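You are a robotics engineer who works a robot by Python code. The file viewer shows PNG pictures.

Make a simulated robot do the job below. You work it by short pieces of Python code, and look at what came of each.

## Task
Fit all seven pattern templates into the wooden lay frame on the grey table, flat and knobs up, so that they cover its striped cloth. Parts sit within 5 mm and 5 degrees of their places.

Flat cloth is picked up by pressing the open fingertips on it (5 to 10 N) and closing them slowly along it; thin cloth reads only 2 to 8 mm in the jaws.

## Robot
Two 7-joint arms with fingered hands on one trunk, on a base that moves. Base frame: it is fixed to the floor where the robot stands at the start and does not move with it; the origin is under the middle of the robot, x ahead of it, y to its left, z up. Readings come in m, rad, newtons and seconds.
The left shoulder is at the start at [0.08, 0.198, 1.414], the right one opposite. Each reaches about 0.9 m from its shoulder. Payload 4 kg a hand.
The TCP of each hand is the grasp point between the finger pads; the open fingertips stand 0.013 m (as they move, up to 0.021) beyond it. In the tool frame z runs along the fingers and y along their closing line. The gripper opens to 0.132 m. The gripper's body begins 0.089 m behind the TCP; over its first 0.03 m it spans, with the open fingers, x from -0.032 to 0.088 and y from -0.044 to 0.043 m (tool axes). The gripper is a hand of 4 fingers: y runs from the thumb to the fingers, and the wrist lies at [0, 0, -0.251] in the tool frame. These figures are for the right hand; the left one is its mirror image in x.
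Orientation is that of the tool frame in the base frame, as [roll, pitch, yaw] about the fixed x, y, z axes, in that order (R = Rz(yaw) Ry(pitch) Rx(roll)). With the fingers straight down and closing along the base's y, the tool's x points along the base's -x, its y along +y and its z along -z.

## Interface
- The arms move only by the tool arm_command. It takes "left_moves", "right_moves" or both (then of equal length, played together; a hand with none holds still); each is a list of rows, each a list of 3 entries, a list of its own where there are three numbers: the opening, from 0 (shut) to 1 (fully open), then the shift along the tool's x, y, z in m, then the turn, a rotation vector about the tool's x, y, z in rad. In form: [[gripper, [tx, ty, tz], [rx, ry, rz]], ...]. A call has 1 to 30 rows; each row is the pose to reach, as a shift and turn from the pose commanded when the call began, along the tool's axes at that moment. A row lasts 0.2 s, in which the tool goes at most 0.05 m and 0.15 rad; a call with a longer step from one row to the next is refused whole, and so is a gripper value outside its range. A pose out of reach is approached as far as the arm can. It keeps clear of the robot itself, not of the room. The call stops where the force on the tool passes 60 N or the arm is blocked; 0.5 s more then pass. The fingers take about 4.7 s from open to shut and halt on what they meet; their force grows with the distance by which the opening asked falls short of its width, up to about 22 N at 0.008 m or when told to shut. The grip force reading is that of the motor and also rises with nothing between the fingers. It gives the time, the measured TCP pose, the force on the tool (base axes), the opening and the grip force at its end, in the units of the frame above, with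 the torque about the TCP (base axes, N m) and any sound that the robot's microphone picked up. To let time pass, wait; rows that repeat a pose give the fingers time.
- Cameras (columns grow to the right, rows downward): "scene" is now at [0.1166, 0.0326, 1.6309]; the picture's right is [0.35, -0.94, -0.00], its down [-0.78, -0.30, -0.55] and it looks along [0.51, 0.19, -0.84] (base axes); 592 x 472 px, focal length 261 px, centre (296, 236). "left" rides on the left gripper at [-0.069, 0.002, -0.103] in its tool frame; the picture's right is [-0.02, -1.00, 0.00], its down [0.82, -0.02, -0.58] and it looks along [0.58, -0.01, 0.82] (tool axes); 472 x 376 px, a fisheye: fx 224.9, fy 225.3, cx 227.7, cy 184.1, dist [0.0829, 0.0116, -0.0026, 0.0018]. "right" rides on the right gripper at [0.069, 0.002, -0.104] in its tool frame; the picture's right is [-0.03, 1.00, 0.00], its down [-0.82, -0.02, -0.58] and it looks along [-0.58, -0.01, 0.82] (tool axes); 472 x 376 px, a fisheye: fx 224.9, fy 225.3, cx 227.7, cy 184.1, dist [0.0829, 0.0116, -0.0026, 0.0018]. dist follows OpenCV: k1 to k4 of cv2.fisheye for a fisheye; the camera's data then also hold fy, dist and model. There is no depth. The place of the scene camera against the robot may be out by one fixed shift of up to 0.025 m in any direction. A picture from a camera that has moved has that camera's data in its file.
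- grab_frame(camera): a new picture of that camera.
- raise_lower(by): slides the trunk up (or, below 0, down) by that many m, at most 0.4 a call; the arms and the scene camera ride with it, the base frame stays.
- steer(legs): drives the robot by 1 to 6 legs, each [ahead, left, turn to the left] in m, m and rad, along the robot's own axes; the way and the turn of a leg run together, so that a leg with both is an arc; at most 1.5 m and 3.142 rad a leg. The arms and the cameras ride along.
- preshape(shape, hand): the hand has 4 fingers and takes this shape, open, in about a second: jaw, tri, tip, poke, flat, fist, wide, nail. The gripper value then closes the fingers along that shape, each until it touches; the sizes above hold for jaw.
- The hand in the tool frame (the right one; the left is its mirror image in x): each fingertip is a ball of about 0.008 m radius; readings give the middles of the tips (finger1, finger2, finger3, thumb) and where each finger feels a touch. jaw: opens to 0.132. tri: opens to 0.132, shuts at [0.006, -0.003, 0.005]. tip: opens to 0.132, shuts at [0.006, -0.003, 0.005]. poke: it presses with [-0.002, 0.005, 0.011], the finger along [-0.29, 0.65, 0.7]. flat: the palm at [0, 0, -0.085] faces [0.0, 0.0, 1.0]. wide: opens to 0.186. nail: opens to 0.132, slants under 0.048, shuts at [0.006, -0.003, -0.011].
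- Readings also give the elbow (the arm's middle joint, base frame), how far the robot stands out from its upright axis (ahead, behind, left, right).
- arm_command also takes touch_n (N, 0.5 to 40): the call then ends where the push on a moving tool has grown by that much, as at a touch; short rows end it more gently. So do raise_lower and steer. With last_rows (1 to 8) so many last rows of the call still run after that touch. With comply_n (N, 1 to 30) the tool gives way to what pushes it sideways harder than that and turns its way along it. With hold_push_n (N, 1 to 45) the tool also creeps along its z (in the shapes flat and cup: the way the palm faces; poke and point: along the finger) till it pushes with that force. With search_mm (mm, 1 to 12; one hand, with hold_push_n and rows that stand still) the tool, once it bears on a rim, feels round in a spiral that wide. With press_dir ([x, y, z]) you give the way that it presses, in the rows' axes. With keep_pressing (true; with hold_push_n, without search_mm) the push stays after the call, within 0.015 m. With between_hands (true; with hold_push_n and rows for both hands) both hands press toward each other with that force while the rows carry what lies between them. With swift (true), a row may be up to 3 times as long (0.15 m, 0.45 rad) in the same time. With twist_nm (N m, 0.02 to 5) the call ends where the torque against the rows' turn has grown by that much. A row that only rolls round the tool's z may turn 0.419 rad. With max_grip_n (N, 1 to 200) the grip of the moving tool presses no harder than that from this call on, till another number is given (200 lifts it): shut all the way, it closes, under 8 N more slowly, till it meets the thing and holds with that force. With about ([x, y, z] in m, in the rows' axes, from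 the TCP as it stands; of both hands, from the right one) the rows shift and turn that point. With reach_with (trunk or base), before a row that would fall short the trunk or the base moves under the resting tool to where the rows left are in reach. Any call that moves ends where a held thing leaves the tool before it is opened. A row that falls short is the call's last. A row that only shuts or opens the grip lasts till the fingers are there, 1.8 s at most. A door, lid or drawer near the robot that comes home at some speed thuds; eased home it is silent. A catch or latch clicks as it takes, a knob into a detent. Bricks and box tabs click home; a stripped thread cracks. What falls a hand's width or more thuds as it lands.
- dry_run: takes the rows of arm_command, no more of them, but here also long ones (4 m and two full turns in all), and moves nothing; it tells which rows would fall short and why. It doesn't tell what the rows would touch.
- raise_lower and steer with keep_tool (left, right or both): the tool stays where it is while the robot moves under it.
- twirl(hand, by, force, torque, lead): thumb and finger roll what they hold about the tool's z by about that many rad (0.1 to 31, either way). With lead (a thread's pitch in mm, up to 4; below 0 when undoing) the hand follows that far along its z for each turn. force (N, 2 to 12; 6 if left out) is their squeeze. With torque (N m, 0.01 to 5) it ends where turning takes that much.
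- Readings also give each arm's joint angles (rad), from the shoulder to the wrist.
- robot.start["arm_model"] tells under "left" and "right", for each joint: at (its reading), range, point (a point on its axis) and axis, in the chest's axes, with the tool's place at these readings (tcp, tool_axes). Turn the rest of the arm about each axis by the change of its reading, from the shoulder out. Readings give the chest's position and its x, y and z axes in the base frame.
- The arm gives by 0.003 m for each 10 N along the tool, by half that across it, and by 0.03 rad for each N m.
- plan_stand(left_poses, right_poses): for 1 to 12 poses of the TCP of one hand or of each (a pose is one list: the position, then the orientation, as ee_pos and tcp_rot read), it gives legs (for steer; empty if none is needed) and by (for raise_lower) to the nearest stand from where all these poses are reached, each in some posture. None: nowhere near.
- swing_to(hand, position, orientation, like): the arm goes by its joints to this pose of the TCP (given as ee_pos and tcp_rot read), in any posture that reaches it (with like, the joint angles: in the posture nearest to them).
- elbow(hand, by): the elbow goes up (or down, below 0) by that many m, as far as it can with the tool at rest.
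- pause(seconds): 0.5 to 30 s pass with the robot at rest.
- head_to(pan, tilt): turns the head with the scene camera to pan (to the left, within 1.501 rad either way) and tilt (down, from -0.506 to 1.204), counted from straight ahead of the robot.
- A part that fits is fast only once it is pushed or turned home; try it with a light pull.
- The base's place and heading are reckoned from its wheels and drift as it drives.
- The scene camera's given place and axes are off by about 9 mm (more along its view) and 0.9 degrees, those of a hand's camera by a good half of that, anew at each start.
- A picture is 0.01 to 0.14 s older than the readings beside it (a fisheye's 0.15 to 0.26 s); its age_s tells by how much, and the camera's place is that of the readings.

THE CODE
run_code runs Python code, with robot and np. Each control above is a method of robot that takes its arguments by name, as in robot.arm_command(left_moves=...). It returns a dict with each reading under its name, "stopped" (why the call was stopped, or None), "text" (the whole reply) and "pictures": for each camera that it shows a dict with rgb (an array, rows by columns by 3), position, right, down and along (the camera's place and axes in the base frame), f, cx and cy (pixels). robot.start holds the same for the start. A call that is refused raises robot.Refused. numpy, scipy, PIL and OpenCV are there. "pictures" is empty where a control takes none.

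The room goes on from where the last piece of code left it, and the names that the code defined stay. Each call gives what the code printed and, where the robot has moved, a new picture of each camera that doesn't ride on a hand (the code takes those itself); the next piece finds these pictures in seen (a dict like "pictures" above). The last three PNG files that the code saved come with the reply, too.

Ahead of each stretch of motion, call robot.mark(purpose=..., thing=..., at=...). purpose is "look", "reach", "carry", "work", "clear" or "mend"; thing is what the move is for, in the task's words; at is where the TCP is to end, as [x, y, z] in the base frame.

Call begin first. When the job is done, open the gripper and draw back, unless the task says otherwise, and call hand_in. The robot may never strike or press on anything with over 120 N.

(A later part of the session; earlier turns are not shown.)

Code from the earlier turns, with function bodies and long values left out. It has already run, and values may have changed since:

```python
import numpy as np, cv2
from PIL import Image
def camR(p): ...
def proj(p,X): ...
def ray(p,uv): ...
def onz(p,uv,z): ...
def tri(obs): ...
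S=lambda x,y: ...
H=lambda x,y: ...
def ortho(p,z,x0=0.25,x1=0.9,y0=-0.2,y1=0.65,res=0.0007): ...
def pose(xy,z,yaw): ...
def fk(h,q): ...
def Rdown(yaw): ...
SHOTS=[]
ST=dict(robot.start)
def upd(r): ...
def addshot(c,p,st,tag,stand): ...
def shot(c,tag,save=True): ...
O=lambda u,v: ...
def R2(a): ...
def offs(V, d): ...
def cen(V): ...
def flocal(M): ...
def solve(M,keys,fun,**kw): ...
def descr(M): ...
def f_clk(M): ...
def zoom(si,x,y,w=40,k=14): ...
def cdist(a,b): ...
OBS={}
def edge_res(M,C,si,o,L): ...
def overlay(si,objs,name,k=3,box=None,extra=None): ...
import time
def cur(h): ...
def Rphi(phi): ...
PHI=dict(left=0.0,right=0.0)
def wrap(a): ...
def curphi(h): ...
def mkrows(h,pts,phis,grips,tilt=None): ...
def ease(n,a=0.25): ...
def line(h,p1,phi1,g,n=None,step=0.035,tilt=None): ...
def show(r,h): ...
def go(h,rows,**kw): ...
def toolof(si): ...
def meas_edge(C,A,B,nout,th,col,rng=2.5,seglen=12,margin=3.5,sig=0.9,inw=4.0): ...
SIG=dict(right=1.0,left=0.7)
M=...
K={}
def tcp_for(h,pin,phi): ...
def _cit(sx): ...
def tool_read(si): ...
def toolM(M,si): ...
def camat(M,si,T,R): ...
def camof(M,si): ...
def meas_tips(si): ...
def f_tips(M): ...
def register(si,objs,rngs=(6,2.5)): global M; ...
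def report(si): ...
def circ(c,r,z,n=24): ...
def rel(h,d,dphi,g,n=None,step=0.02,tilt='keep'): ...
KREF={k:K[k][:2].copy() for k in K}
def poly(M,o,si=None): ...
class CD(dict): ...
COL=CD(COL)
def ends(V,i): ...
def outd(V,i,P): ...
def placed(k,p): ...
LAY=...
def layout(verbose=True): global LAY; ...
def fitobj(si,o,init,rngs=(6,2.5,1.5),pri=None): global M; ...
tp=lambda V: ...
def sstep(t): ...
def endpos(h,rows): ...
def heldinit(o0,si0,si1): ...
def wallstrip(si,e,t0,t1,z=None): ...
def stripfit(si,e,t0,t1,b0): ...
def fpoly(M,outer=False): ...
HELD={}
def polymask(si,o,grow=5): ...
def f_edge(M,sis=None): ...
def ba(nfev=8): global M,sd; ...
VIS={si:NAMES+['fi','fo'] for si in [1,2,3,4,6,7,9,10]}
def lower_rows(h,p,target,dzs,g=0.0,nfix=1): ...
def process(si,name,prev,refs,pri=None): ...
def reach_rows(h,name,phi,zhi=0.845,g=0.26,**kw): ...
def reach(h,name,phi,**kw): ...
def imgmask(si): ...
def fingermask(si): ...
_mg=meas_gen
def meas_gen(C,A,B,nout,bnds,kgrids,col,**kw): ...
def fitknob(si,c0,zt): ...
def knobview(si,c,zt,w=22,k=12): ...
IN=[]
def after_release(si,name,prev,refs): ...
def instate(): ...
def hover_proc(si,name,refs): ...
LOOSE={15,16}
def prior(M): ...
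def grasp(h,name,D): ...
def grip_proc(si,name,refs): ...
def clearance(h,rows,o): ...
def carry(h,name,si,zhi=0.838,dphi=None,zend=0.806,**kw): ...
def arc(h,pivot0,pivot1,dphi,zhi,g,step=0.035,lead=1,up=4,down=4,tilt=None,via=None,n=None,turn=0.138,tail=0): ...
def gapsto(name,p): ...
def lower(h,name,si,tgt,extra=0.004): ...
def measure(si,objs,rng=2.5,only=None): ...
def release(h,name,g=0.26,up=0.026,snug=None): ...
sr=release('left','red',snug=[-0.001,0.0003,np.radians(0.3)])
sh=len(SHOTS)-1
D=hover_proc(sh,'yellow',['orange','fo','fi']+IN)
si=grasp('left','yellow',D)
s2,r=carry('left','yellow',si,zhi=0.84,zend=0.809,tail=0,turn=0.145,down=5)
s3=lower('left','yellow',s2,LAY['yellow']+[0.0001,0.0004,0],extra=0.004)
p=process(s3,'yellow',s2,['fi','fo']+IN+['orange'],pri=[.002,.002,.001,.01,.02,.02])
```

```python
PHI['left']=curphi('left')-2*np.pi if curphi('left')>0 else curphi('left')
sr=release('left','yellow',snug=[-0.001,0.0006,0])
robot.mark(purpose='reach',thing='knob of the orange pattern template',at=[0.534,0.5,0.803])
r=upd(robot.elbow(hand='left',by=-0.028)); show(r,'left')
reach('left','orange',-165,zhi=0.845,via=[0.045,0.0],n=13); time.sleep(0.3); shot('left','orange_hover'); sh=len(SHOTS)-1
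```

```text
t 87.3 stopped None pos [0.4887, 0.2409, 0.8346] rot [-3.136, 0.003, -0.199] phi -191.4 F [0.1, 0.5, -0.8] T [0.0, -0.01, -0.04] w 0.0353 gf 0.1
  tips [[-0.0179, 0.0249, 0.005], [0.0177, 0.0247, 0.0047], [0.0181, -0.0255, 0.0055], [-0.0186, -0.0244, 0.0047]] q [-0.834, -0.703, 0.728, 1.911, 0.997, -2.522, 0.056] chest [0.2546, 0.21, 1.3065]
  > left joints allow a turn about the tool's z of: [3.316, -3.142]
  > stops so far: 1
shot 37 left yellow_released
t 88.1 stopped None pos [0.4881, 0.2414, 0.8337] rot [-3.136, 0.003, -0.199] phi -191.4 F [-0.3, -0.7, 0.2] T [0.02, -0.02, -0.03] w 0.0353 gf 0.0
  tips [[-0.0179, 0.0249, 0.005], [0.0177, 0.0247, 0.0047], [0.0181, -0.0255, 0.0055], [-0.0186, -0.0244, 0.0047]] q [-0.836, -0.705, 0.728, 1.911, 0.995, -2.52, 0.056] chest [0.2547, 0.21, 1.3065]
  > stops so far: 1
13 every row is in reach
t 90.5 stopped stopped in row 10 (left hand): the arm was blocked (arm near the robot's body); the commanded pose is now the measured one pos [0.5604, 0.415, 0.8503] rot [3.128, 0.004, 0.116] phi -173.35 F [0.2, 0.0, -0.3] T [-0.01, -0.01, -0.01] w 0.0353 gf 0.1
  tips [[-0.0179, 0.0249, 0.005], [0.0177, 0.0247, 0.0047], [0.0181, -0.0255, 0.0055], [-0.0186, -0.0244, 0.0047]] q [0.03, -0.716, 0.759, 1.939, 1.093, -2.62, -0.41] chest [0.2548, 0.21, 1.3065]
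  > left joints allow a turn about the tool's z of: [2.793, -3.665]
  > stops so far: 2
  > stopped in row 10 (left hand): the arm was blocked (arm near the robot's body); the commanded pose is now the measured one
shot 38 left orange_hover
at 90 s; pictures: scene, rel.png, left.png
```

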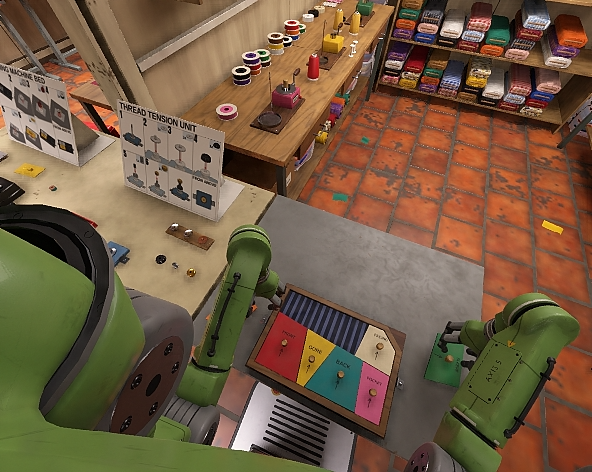

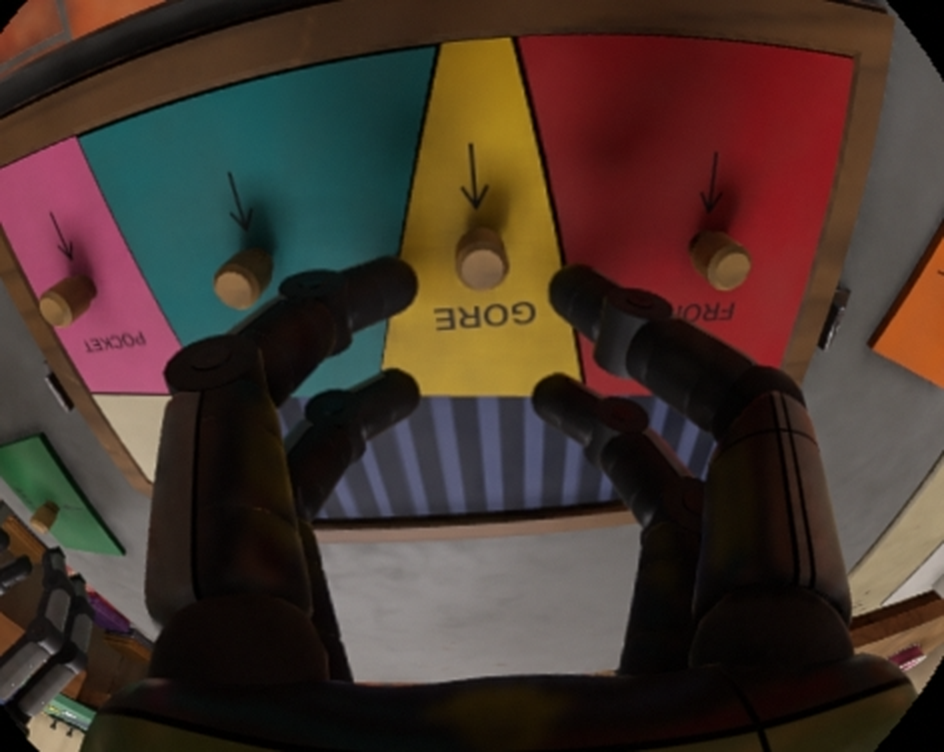

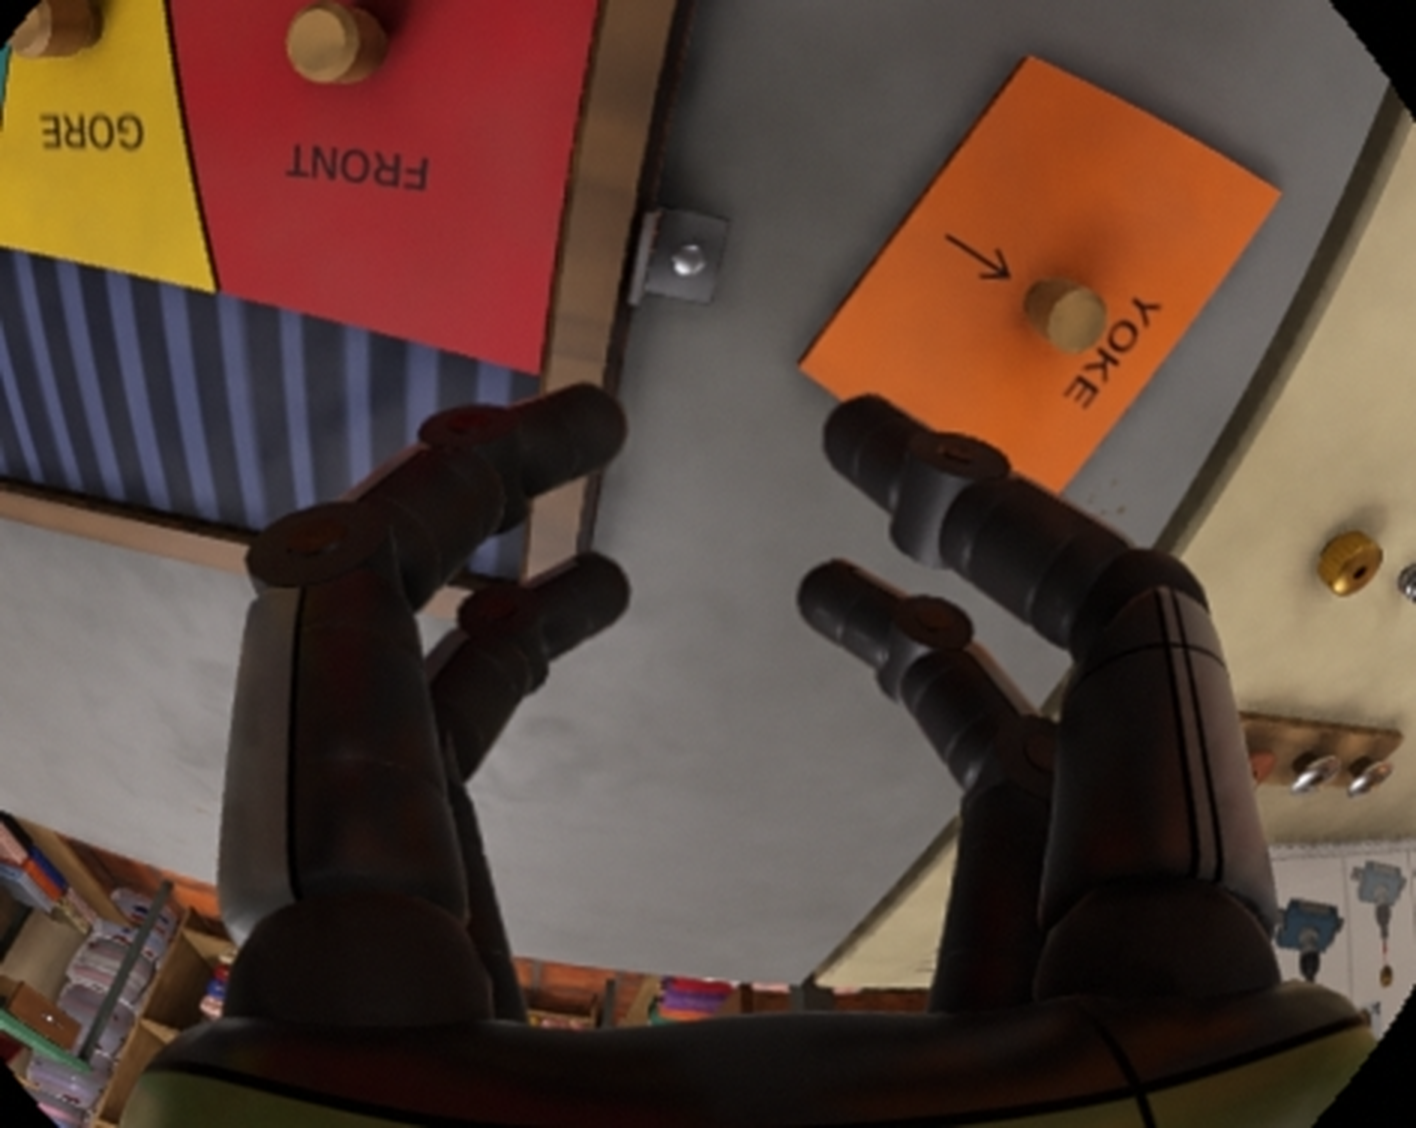

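```python
after_release(sr,'yellow',s3,['fi','fo','orange'])
SHOTS[38]['inframe']=list(IN); VIS[38]=['orange','fi','fo']+IN; register(38,VIS[38])
robot.mark(purpose='reach',thing='knob of the orange pattern template',at=[0.534,0.5,0.803])
r=upd(robot.steer(legs=[[-0.08,0.04,0]],keep_tool='both')); show(r,'left'); show(r,'right')
_add=addshot
def addshot(c,p,st,tag,stand): return _add(c,p,st,tag,2)
M['stand2']=np.zeros(3)
time.sleep(0.3); shot('left','after_step'); sa=len(SHOTS)-1; shot('right','after_step'); sb=len(SHOTS)-1
for s_,ob in ((sa,['orange','fi','fo']+IN),(sb,['green','fo','cream@in'])):
    LOOSE.add(s_); SHOTS[s_]['inframe']=list(IN); VIS[s_]=ob; register(s_,ob,rngs=(10,5,2))
```

```text
37 fo e2:n4 w0.0 -0.22/0.09 | e3:n10 w2.9 +0.13/0.03 | e4:n10 w0.0 +0.12/0.14 |
   37 orange e0:n4 w0.0 -0.05/0.06 | e1:n6 w5.1 -0.03/0.05 |
   37 cream@in e3:n4 w0.0 +0.11/0.06 |
   37 pink@in e0:n7 w0.0 -0.03/0.06 | e1:n4 w0.0 +0.07/0.04 |
   37 teal@in e1:n18 w0.0 -0.00/0.06 |
   37 red@in e0:n18 w0.0 -0.02/0.06 | e3:n20 w0.0 -0.02/0.25 |
   pose corr [ 0.0002  0.0003 -0.003   0.001  -0.003  -0.0012]
yellow@in pos [0.4718 0.2487] ang [178.79] sd [0.16 1.13] [0.34] n 8
   38 orange e0:n1 w0.0 -0.05/0.00 | e1:n15 w2.4 +0.03/0.05 | e2:n11 w0.0 -0.02/0.04 | e3:n15 w0.0 +0.02/0.04 |
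   38 fi e0:n3 w2.4 -2.26/0.08 |
   38 fo e0:n1 w0.0 -0.17/0.00 | e4:n8 w5.5 +0.09/0.13 |
   38 red@in e0:n14 w1.4 -0.01/0.08 | e1:n13 w0.0 -0.07/0.05 |
   38 yellow@in e2:n7 w0.0 +0.10/0.12 |
   pose corr [ 0.     -0.0004 -0.0009  0.002   0.0003 -0.0017]
t 92.8 stopped None pos [0.5574, 0.4158, 0.8509] rot [3.128, 0.004, 0.114] phi -173.47 F [-0.8, -0.7, 0.7] T [-0.01, -0.04, -0.01] w 0.0353 gf 0.0
  tips [[-0.0179, 0.0249, 0.005], [0.0177, 0.0247, 0.0047], [0.0181, -0.0255, 0.0055], [-0.0186, -0.0244, 0.0047]] q [-0.108, -0.485, 0.843, 1.623, 1.094, -2.62, -0.271] chest [0.1727, 0.2504, 1.3063]
  > stops so far: 2
t 92.8 stopped None pos [0.6115, -0.0873, 0.8304] rot [3.14, -0.009, 2.793] phi -19.97 F [0.5, 0.7, 0.2] T [0.03, 0.01, -0.03] w 0.0337 gf 0.0
  tips [[0.0176, 0.0247, 0.0058], [-0.0187, 0.0247, 0.0054], [-0.0187, -0.0254, 0.0048], [0.018, -0.0247, 0.0053]] q [0.386, -0.225, 0.812, 1.293, 2.218, 2.421, 0.616] chest [0.1727, 0.2504, 1.3063]
  > stops so far: 2
shot 39 left after_step
shot 40 right after_step
   39 orange e0:n1 w0.0 -0.09/0.00 | e1:n15 w2.4 +0.01/0.06 | e2:n11 w0.0 -0.02/0.03 | e3:n14 w0.0 +0.01/0.03 |
   39 fo e0:n2 w0.0 +0.00/0.05 | e4:n7 w5.6 +0.11/0.17 |
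   39 red@in e0:n15 w1.4 -0.03/0.08 | e1:n13 w0.0 -0.05/0.07 |
   39 yellow@in e2:n8 w0.0 +0.08/0.15 |
   pose corr [ 0.0017 -0.0004 -0.0009  0.0019 -0.0005  0.0008]
   40 green e1:n8 w0.0 -0.00/0.06 | e2:n13 w0.0 +0.01/0.06 | e3:n16 w0.0 +0.01/0.15 |
   40 fo e0:n2 w0.2 -0.47/0.15 | e1:n5 w3.2 +0.26/0.15 | e2:n2 w16.6 -0.05/0.07 |
   40 cream@in e1:n3 w0.0 +0.05/0.06 | e2:n8 w3.9 -0.02/0.10 | e3:n2 w5.7 -0.06/0.05 |
   pose corr [ 0.0016 -0.0001 -0.0001  0.0001 -0.0004 -0.0002]
at 93 s; pictures: scene, left.png, right.png
```

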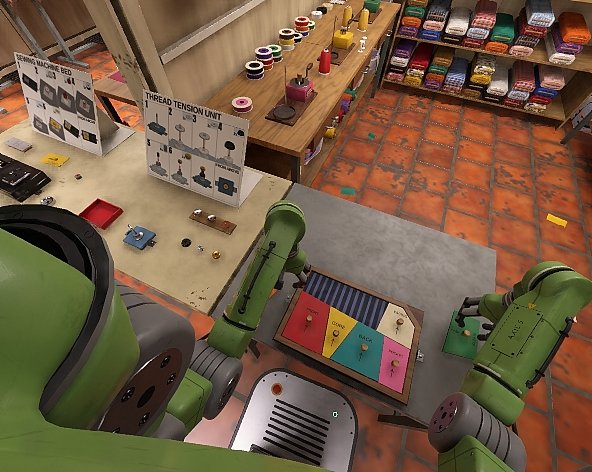

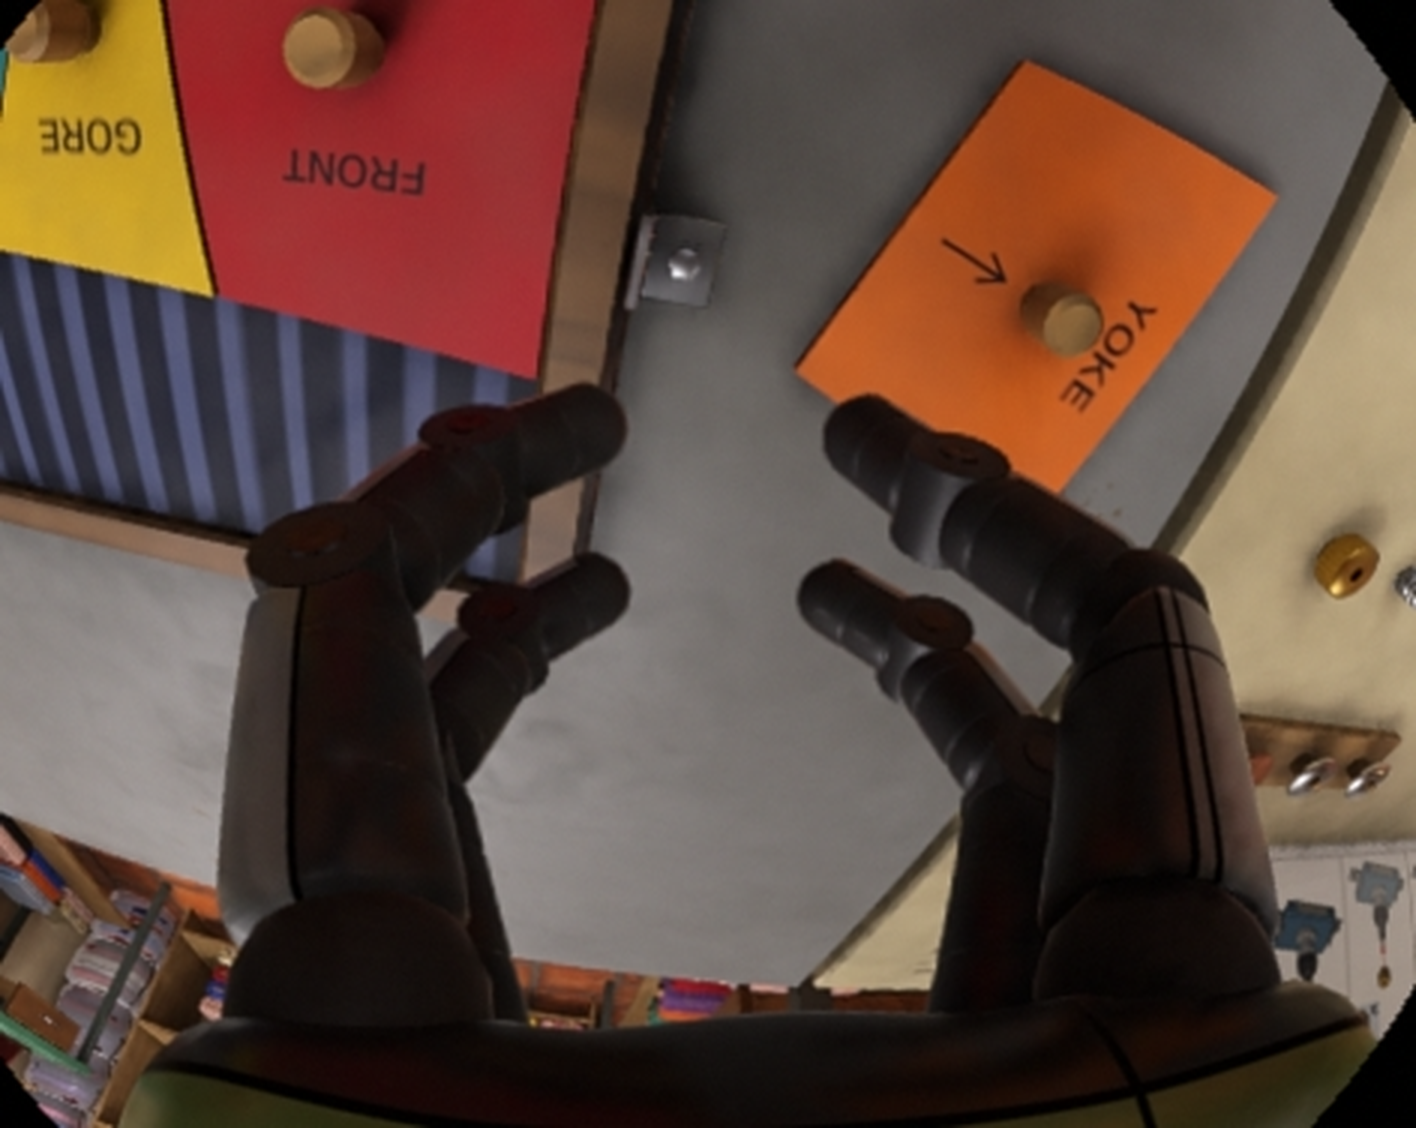

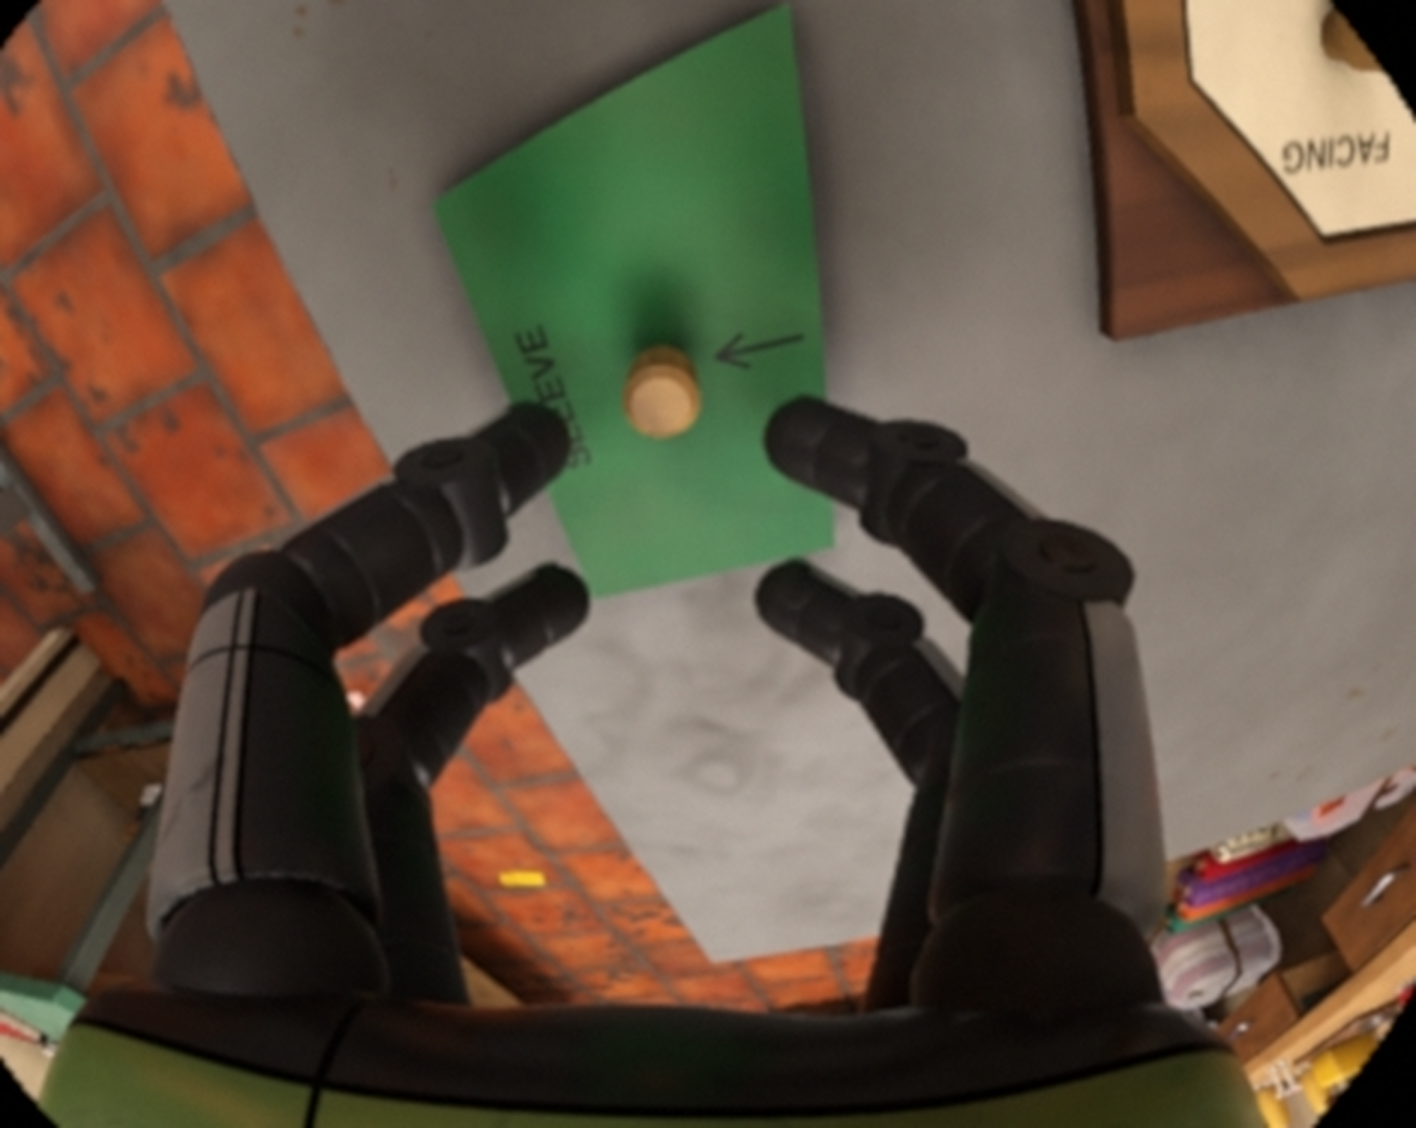

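```python
M['stand2']=np.array([0.0016,-0.0002,0.0]); M['s39'][:2]-=M['stand2'][:2]; M['s40'][:2]-=M['stand2'][:2]; LOOSE-={39,40}
_meas2=measure
def measure(si,objs,rng=2.5,only=None):
    _meas2(si,objs,rng,only); C=camof(M,si)
    for o in objs:
        if '@' not in o: continue
        Pn=poly(M,o)
        if Pn[:,2].mean()>M['zp'][0]+0.004: continue
        oth=[(poly(M,q)[:,:2]*1000).astype(np.float32) for q in SHOTS[si].get('inframe',[]) if q.split('@')[0]!=o.split('@')[0]]
        near=lambda P:any(cv2.pointPolygonTest(W,tuple(P[:2]*1000),True)>-5 for W in oth)
        fm=fingermask(si).copy()
        if si in HELD and HELD[si]!=o: fm|=polymask(si,HELD[si],8)
        for i in range(len(Pn)):
            A,B=Pn[i],Pn[(i+1)%len(Pn)]
            if not near((A+B)/2): continue
            e=(B-A)/np.linalg.norm(B-A); best={}
            for g in (0.0003,0.0007,0.0011,0.0015,0.002,0.0026,0.0033):
                for d in _mg(C,A,B,np.array([-e[1],e[0],0]),[(0,0),(g,0)],[[0.12]],COL[o],rng=min(rng,3),sig=SIG[SHOTS[si]['cam']],seglen=12,maxw=8):
                    key=tuple(d['P'].round(5))
                    if key not in best or d['rel']<best[key]['rel']: d['g']=g; best[key]=d
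            for d in best.values():
                if near(d['P']) and not fm[int(np.clip(d['uv'][1],0,375)),int(np.clip(d['uv'][0],0,471))]:
                    d['e']=i; d['sd']=0.5; OBS[(si,o)].append(d)
fitobj(37,'yellow@in',LAY['yellow']+[-0.0005,0,0],rngs=(3,1.5))
for s_ in (37,38,39): measure(s_,['yellow@in','red@in'])
report(37); instate()
reach('left','orange',-165,zhi=0.845,n=6,down=3); time.sleep(0.3); shot('left','orange_hover',False); sh=len(SHOTS)-1
D=hover_proc(sh,'orange',['fo','red@in','yellow@in']); overlay(sh,VIS[sh],'a.png')
```

```text
yellow@in pos [0.4715 0.2448] ang [-180.9] sd [0.05 0.04] [0.06] n 28
   37 fo e2:n4 w0.0 -0.22/0.09 | e3:n10 w2.9 +0.13/0.03 | e4:n10 w0.0 +0.12/0.14 |
   37 orange e0:n4 w0.0 -0.05/0.06 | e1:n6 w5.1 -0.03/0.05 |
   37 cream@in e3:n4 w0.0 +0.11/0.06 |
   37 pink@in e0:n7 w0.0 -0.03/0.06 | e1:n4 w0.0 +0.07/0.04 |
   37 teal@in e1:n18 w0.0 -0.00/0.06 |
   37 red@in e0:n18 w0.0 -0.02/0.06 | e2:n9 w3.7 +0.18/0.29 | e3:n20 w0.0 -0.02/0.25 |
   37 yellow@in e0:n3 w0.0 +0.02/0.06 | e1:n10 w3.7 -0.14/0.06 | e2:n6 w0.0 -0.34/0.11 | e3:n9 w2.9 -0.15/0.07 |
   pose corr [ 0.0002  0.0003 -0.003   0.001  -0.003  -0.0012]
   cream@in off mm [ 0.01 -0.84] deg 0.22
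   pink@in off mm [-0.46 -0.23] deg 0.22
   teal@in off mm [ 0.16 -0.14] deg 0.17
   red@in off mm [-0.55  1.03] deg -0.31
   yellow@in off mm [-0.78 -0.23] deg -0.46
6 every row is in reach
t 94.4 stopped None pos [0.5337, 0.4995, 0.8306] rot [-3.14, -0.001, 0.263] phi -164.93 F [-0.6, -0.3, -1.2] T [0.0, 0.02, 0.03] w 0.0353 gf 0.1
  tips [[-0.0179, 0.0249, 0.005], [0.0177, 0.0247, 0.0047], [0.0181, -0.0255, 0.0055], [-0.0186, -0.0244, 0.0047]] q [0.168, -0.518, 0.738, 1.724, 1.005, -2.529, -0.476] chest [0.174, 0.2509, 1.3058]
  > left joints allow a turn about the tool's z of: [2.793, -1.92]
  > stops so far: 2
shot 41 left orange_hover
   41 orange e0:n7 w0.0 +0.02/0.03 | e1:n17 w0.0 -0.04/0.09 | e2:n15 w0.0 -0.01/0.09 | e3:n14 w0.0 +0.00/0.09 |
   41 fo e4:n5 w15.5 +0.50/0.04 |
   41 red@in e0:n10 w5.0 -0.21/0.09 | e1:n8 w0.0 -0.09/0.06 |
   pose corr [ 0.0003 -0.0017 -0.0002 -0.0006  0.0009  0.0005]
BA rms 0.576 3934 tips 0.5
   fpose [ 0.5116  0.2113 -0.0694] [0.0002 0.0002 0.0008]
   fdim [0.2121 0.3222 0.0412 0.0412 0.0151] [0.0002 0.0002 0.0002 0.0002 0.0001]
   zt [0.7858] [0.0003]
   zf [0.7948] [0.0003]
   zp [0.7937] [0.0003]
   c_left [-0.0062 -0.0002  0.0006 -0.0015 -0.0039 -0.0086] [0.0001 0.0002 0.0003 0.0007 0.0007 0.0007]
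   c_right [ 0.0023 -0.0012 -0.0023  0.0003  0.0051 -0.007 ] [0.0001 0.0002 0.0003 0.0006 0.0007 0.0007]
BA rms 0.576 3935 tips 0.5
   fpose [ 0.5116  0.2113 -0.0693] [0.0002 0.0002 0.0008]
   fdim [0.2121 0.3222 0.0412 0.0412 0.0151] [0.0002 0.0002 0.0002 0.0002 0.0001]
   zt [0.7858] [0.0003]
   zf [0.7948] [0.0003]
   zp [0.7936] [0.0003]
   c_left [-0.0062 -0.0002  0.0006 -0.0015 -0.004  -0.0087] [0.0001 0.0002 0.0003 0.0007 0.0007 0.0007]
   c_right [ 0.0023 -0.0012 -0.0023  0.0003  0.0051 -0.0071] [0.0001 0.0002 0.0003 0.0006 0.0007 0.0007]
   41 orange e0:n7 w0.0 +0.01/0.03 | e1:n17 w0.0 -0.02/0.06 | e2:n15 w0.0 -0.01/0.08 | e3:n14 w0.0 +0.01/0.08 |
   41 fo e4:n5 w15.5 +0.40/0.04 |
   41 red@in e0:n11 w5.1 -0.12/0.08 | e1:n8 w0.0 -0.05/0.03 |
   pose corr [ 0.0002 -0.0012  0.     -0.0007  0.0006  0.0003]
knob [0.5167 0.4944] was [0.5163 0.4952 0.8052]
   cream@in off mm [ 0.05 -0.84] deg 0.26
   pink@in off mm [-0.45 -0.24] deg 0.24
   teal@in off mm [ 0.19 -0.2 ] deg 0.22
   red@in off mm [-0.57  0.97] deg -0.29
   yellow@in off mm [-0.88 -0.19] deg -0.38
descent [-0.0012  0.0013 -0.0279] gaps [1.5991 1.2873]
at 94 s; pictures: scene, knob.png, a.png
```

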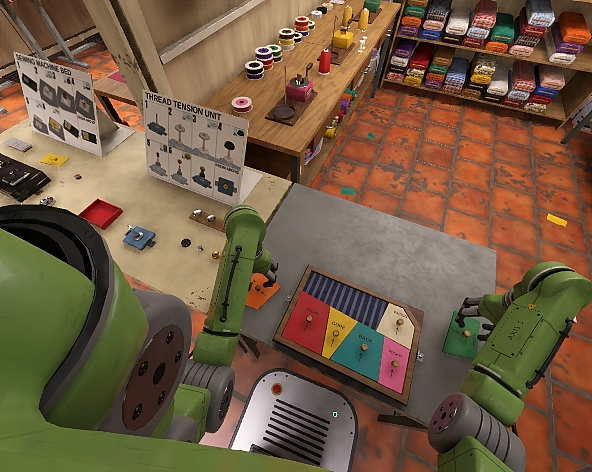

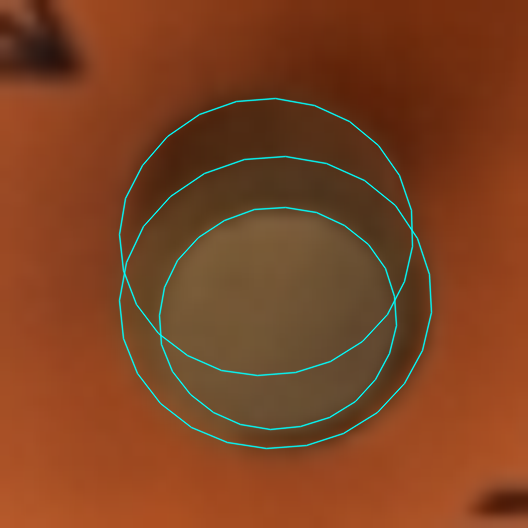

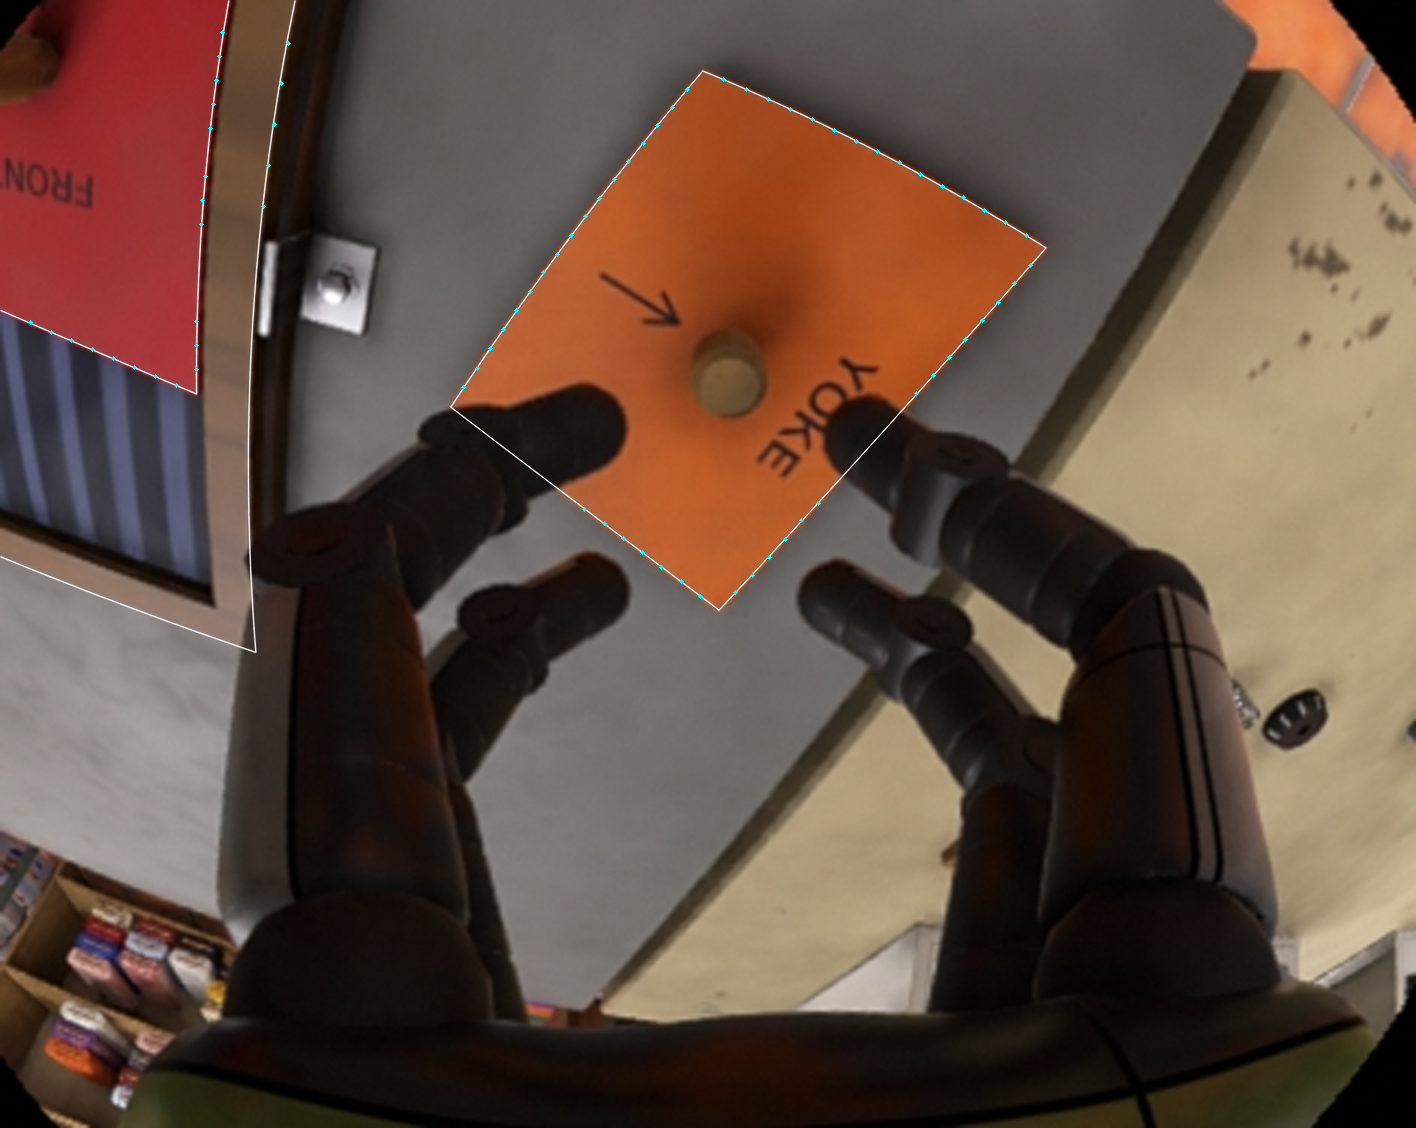

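```python
si=grasp('left','orange',D); p=grip_proc(si,'orange',['fo','red@in'])
assert ST['left_grip_force']>5 and np.linalg.norm(p[:2]-KREF['orange'])<0.004
s2,r=carry('left','orange',si,zhi=0.836,zend=0.807,tail=0,step=0.03,via=[0.025,0])
SHOTS[s2]['inframe']=list(IN); process(s2,'orange',si,['fi','fo']+IN+['green'],pri=[.005,.005,.001,.03,.03,.1]);
```

```text
t 97.4 stopped None pos [0.533, 0.5014, 0.8021] rot [-3.139, -0.001, 0.263] phi -164.93 F [0.2, 0.1, -0.6] T [-0.02, -0.01, 0.01] w 0.0075 gf 12.0
  tips [[-0.0181, 0.0135, 0.0043], [0.018, 0.0049, 0.0037], [0.0181, -0.0045, 0.0044], [-0.0186, -0.0117, 0.0053]] q [0.173, -0.475, 0.628, 1.724, 0.902, -2.395, -0.585] chest [0.174, 0.2509, 1.3058]
  > left_touch: [[-0.0192, 0.0087, 0.0037], -, -, [-0.0192, -0.0065, 0.0048]]
  > left joints allow a turn about the tool's z of: [2.443, -2.967]
  > stops so far: 2
shot 42 left orange_grip
   42 fo e4:n5 w21.1 +0.31/0.04 |
   42 red@in e0:n3 w7.5 -0.20/0.06 | e1:n4 w0.0 +0.01/0.03 |
   pose corr [-0.0002  0.0001 -0.0008  0.0007 -0.0001 -0.0003]
orange@42 pos [0.5159 0.495  0.7859] ang [-0.78  0.23 -2.87] sd [0.02 0.02 0.08] [0.11 0.12 0.03] n 49
knob in tool [-0.0197  0.001   0.0162]
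14 every row is in reach clearance (0.0311, 'red@in', np.float64(8.6))
t 101.4 stopped None pos [0.5802, 0.1728, 0.8238] rot [3.14, -0.004, -1.023] phi -238.61 F [-0.4, 0.0, 0.1] T [0.0, -0.01, -0.02] w 0.0075 gf 12.4
  tips [[-0.0181, 0.0135, 0.0043], [0.018, 0.0049, 0.0037], [0.0181, -0.0045, 0.0044], [-0.0186, -0.0117, 0.0053]] q [-0.702, 0.009, 0.579, 1.29, 0.901, -2.386, -0.998] chest [0.1738, 0.2504, 1.3071]
  > left_touch: [[-0.0189, 0.0085, 0.0036], -, -, [-0.0194, -0.0065, 0.0053]]
  > left joints allow a turn about the tool's z of: [2.094, -4.189]
  > stops so far: 2
shot 43 left orange_over
orange@43 pos [0.5707 0.1892 0.8079] ang [ -0.3    0.71 -76.89] sd [0.02 0.02 0.08] [0.13 0.14 0.03] n 48
   43 orange@43 e0:n1 w0.0 -1.49/0.00 | e1:n20 w0.0 -0.82/0.16 | e2:n18 w0.0 +0.92/0.11 | e3:n9 w0.0 +0.55/0.16 |
   43 fo e0:n9 w0.0 -0.18/0.08 | e2:n5 w0.0 -0.14/0.03 |
   43 cream@in e1:n2 w0.0 -0.00/0.03 | e4:n1 w1.6 -0.06/0.00 |
   43 pink@in e0:n9 w0.0 -0.03/0.04 | e2:n10 w1.2 -0.11/0.05 | e3:n1 w0.4 -0.36/0.00 |
   43 teal@in e0:n10 w1.2 +0.31/0.04 |
   43 yellow@in e2:n1 w0.6 +0.01/0.00 | e3:n5 w2.4 -0.38/0.02 |
   pose corr [ 0.0004  0.0005 -0.0004  0.0015 -0.0024 -0.0018]
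orange@43 pos [0.5712 0.1898 0.8075] ang [ -0.21   0.58 -76.99] sd [0.02 0.02 0.08] [0.13 0.14 0.03] n 48
off target mm [-0.11 -0.46] deg -0.42 knob in tool [-0.0196  0.0012  0.0161]
at 101 s; pictures: scene, left.png, left_fit.png
```

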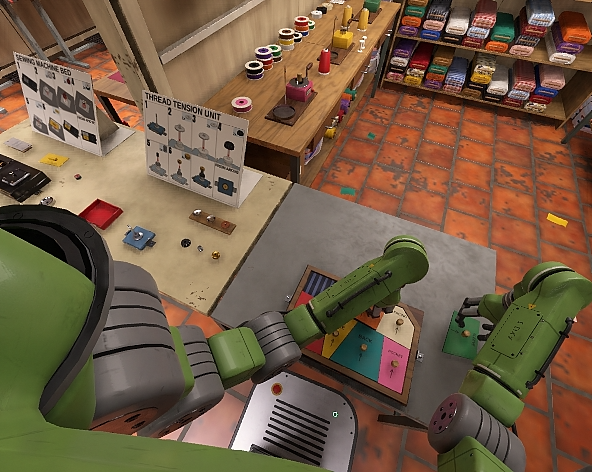

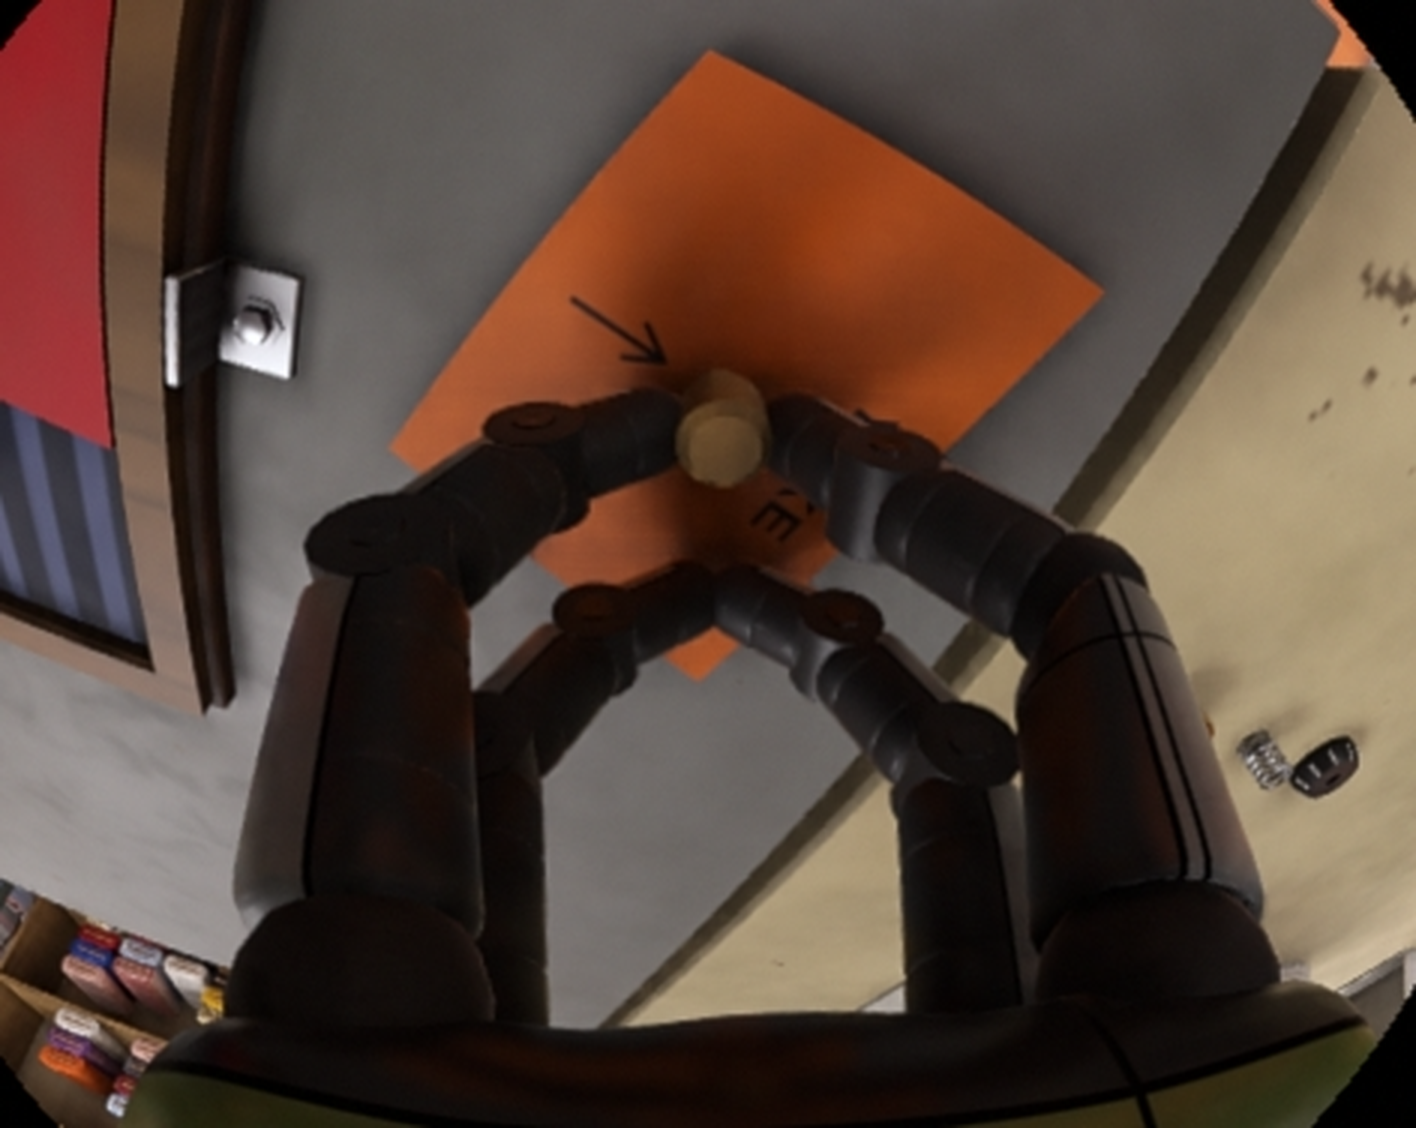

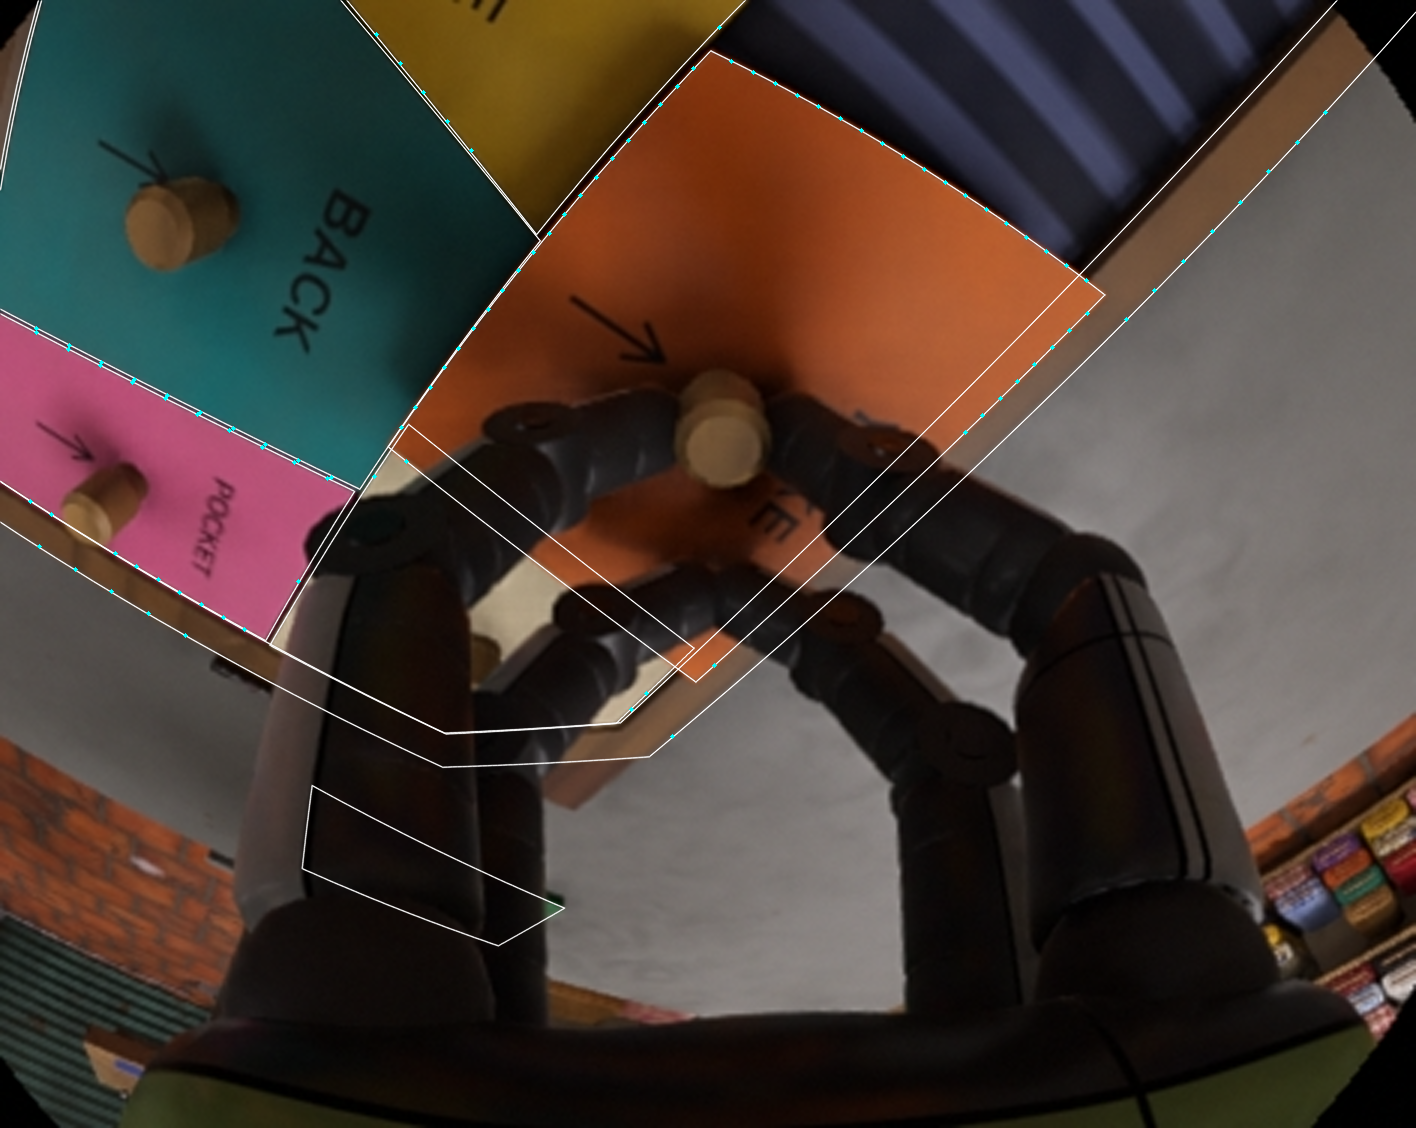

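```python
s3=lower('left','orange',s2,LAY['orange']+[0.0005,-0.0004,0.001],extra=0.004)
p=process(s3,'orange',s2,['fi','fo']+IN,pri=[.003,.003,.001,.02,.02,.03]); print(gapsto('orange',p[[0,1,5]]))
Image.fromarray(SHOTS[s3]['rgb']).resize((1416,1128),Image.LANCZOS).save('left_fit.png')
```

```text
gaps at aim {'wall0': [1.1, 1.2], 'cream': 1.7, 'teal': 1.6, 'yellow': 2.6} dz 0.013843601840165531
correction mm [0.61 0.06] deg 0.48
t 104.3 stopped stopped in row 11 (left hand): the force on the tool changed by as much as was asked; the commanded pose now lies on the row's line, as far along as the tool got pos [0.583, 0.1742, 0.8086] rot [3.14, -0.001, -1.015] phi -238.16 F [0.1, 0.7, 1.0] T [0.01, -0.02, -0.01] w 0.0074 gf 11.6
  tips [[-0.0181, 0.0135, 0.0043], [0.018, 0.0049, 0.0037], [0.0181, -0.0045, 0.0044], [-0.0186, -0.0117, 0.0053]] q [-0.7, 0.024, 0.539, 1.278, 0.857, -2.325, -1.037] chest [0.1739, 0.2505, 1.3071]
  > left_touch: [[-0.0184, 0.0089, 0.0041], -, -, [-0.0192, -0.0072, 0.0042]]
  > left joints allow a turn about the tool's z of: [1.92, -4.189]
  > stops so far: 2
  > stopped in row 11 (left hand): the force on the tool changed by as much as was asked; the commanded pose now lies on the row's line, as far along as the tool got
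shot 44 left orange_down
orange@44 pos [0.5725 0.1902 0.7934] ang [ -0.08   0.17 -76.44] sd [0.03 0.03 0.17] [0.15 0.31 0.04] n 42
   44 orange@44 e0:n1 w0.4 -0.22/0.00 | e1:n13 w2.2 +1.13/0.09 | e2:n19 w0.0 +1.25/0.07 | e3:n9 w0.0 -0.15/0.08 |
   44 fi e0:n6 w3.8 +0.18/0.05 |
   44 fo e0:n8 w0.0 -0.17/0.08 | e1:n1 w0.0 -0.16/0.00 | e2:n4 w0.0 -0.20/0.07 |
   44 cream@in e1:n4 w0.0 +0.02/0.09 | e2:n1 w0.0 +0.09/0.00 | e4:n4 w2.3 +0.10/0.04 |
   44 pink@in e0:n7 w0.0 -0.06/0.04 | e2:n9 w1.2 -0.14/0.03 | e3:n3 w2.6 -0.30/0.04 |
   44 teal@in e0:n9 w1.2 +0.34/0.03 |
   44 yellow@in e2:n11 w0.8 +0.06/0.14 | e3:n8 w2.2 -0.21/0.03 |
   pose corr [-0.0005  0.0005  0.0004  0.0027 -0.0021 -0.0004]
orange@44 pos [0.572  0.1908 0.7938] ang [  0.04  -0.06 -76.46] sd [0.03 0.02 0.07] [0.12 0.15 0.03] n 43
off target mm [0.65 0.48] deg 0.1 knob in tool [-0.0196  0.0011  0.0161]
{'wall0': [1.1, 1.0], 'cream': 2.7, 'teal': 1.6, 'yellow': 2.6}
at 104 s; pictures: scene, left_fit.png
```

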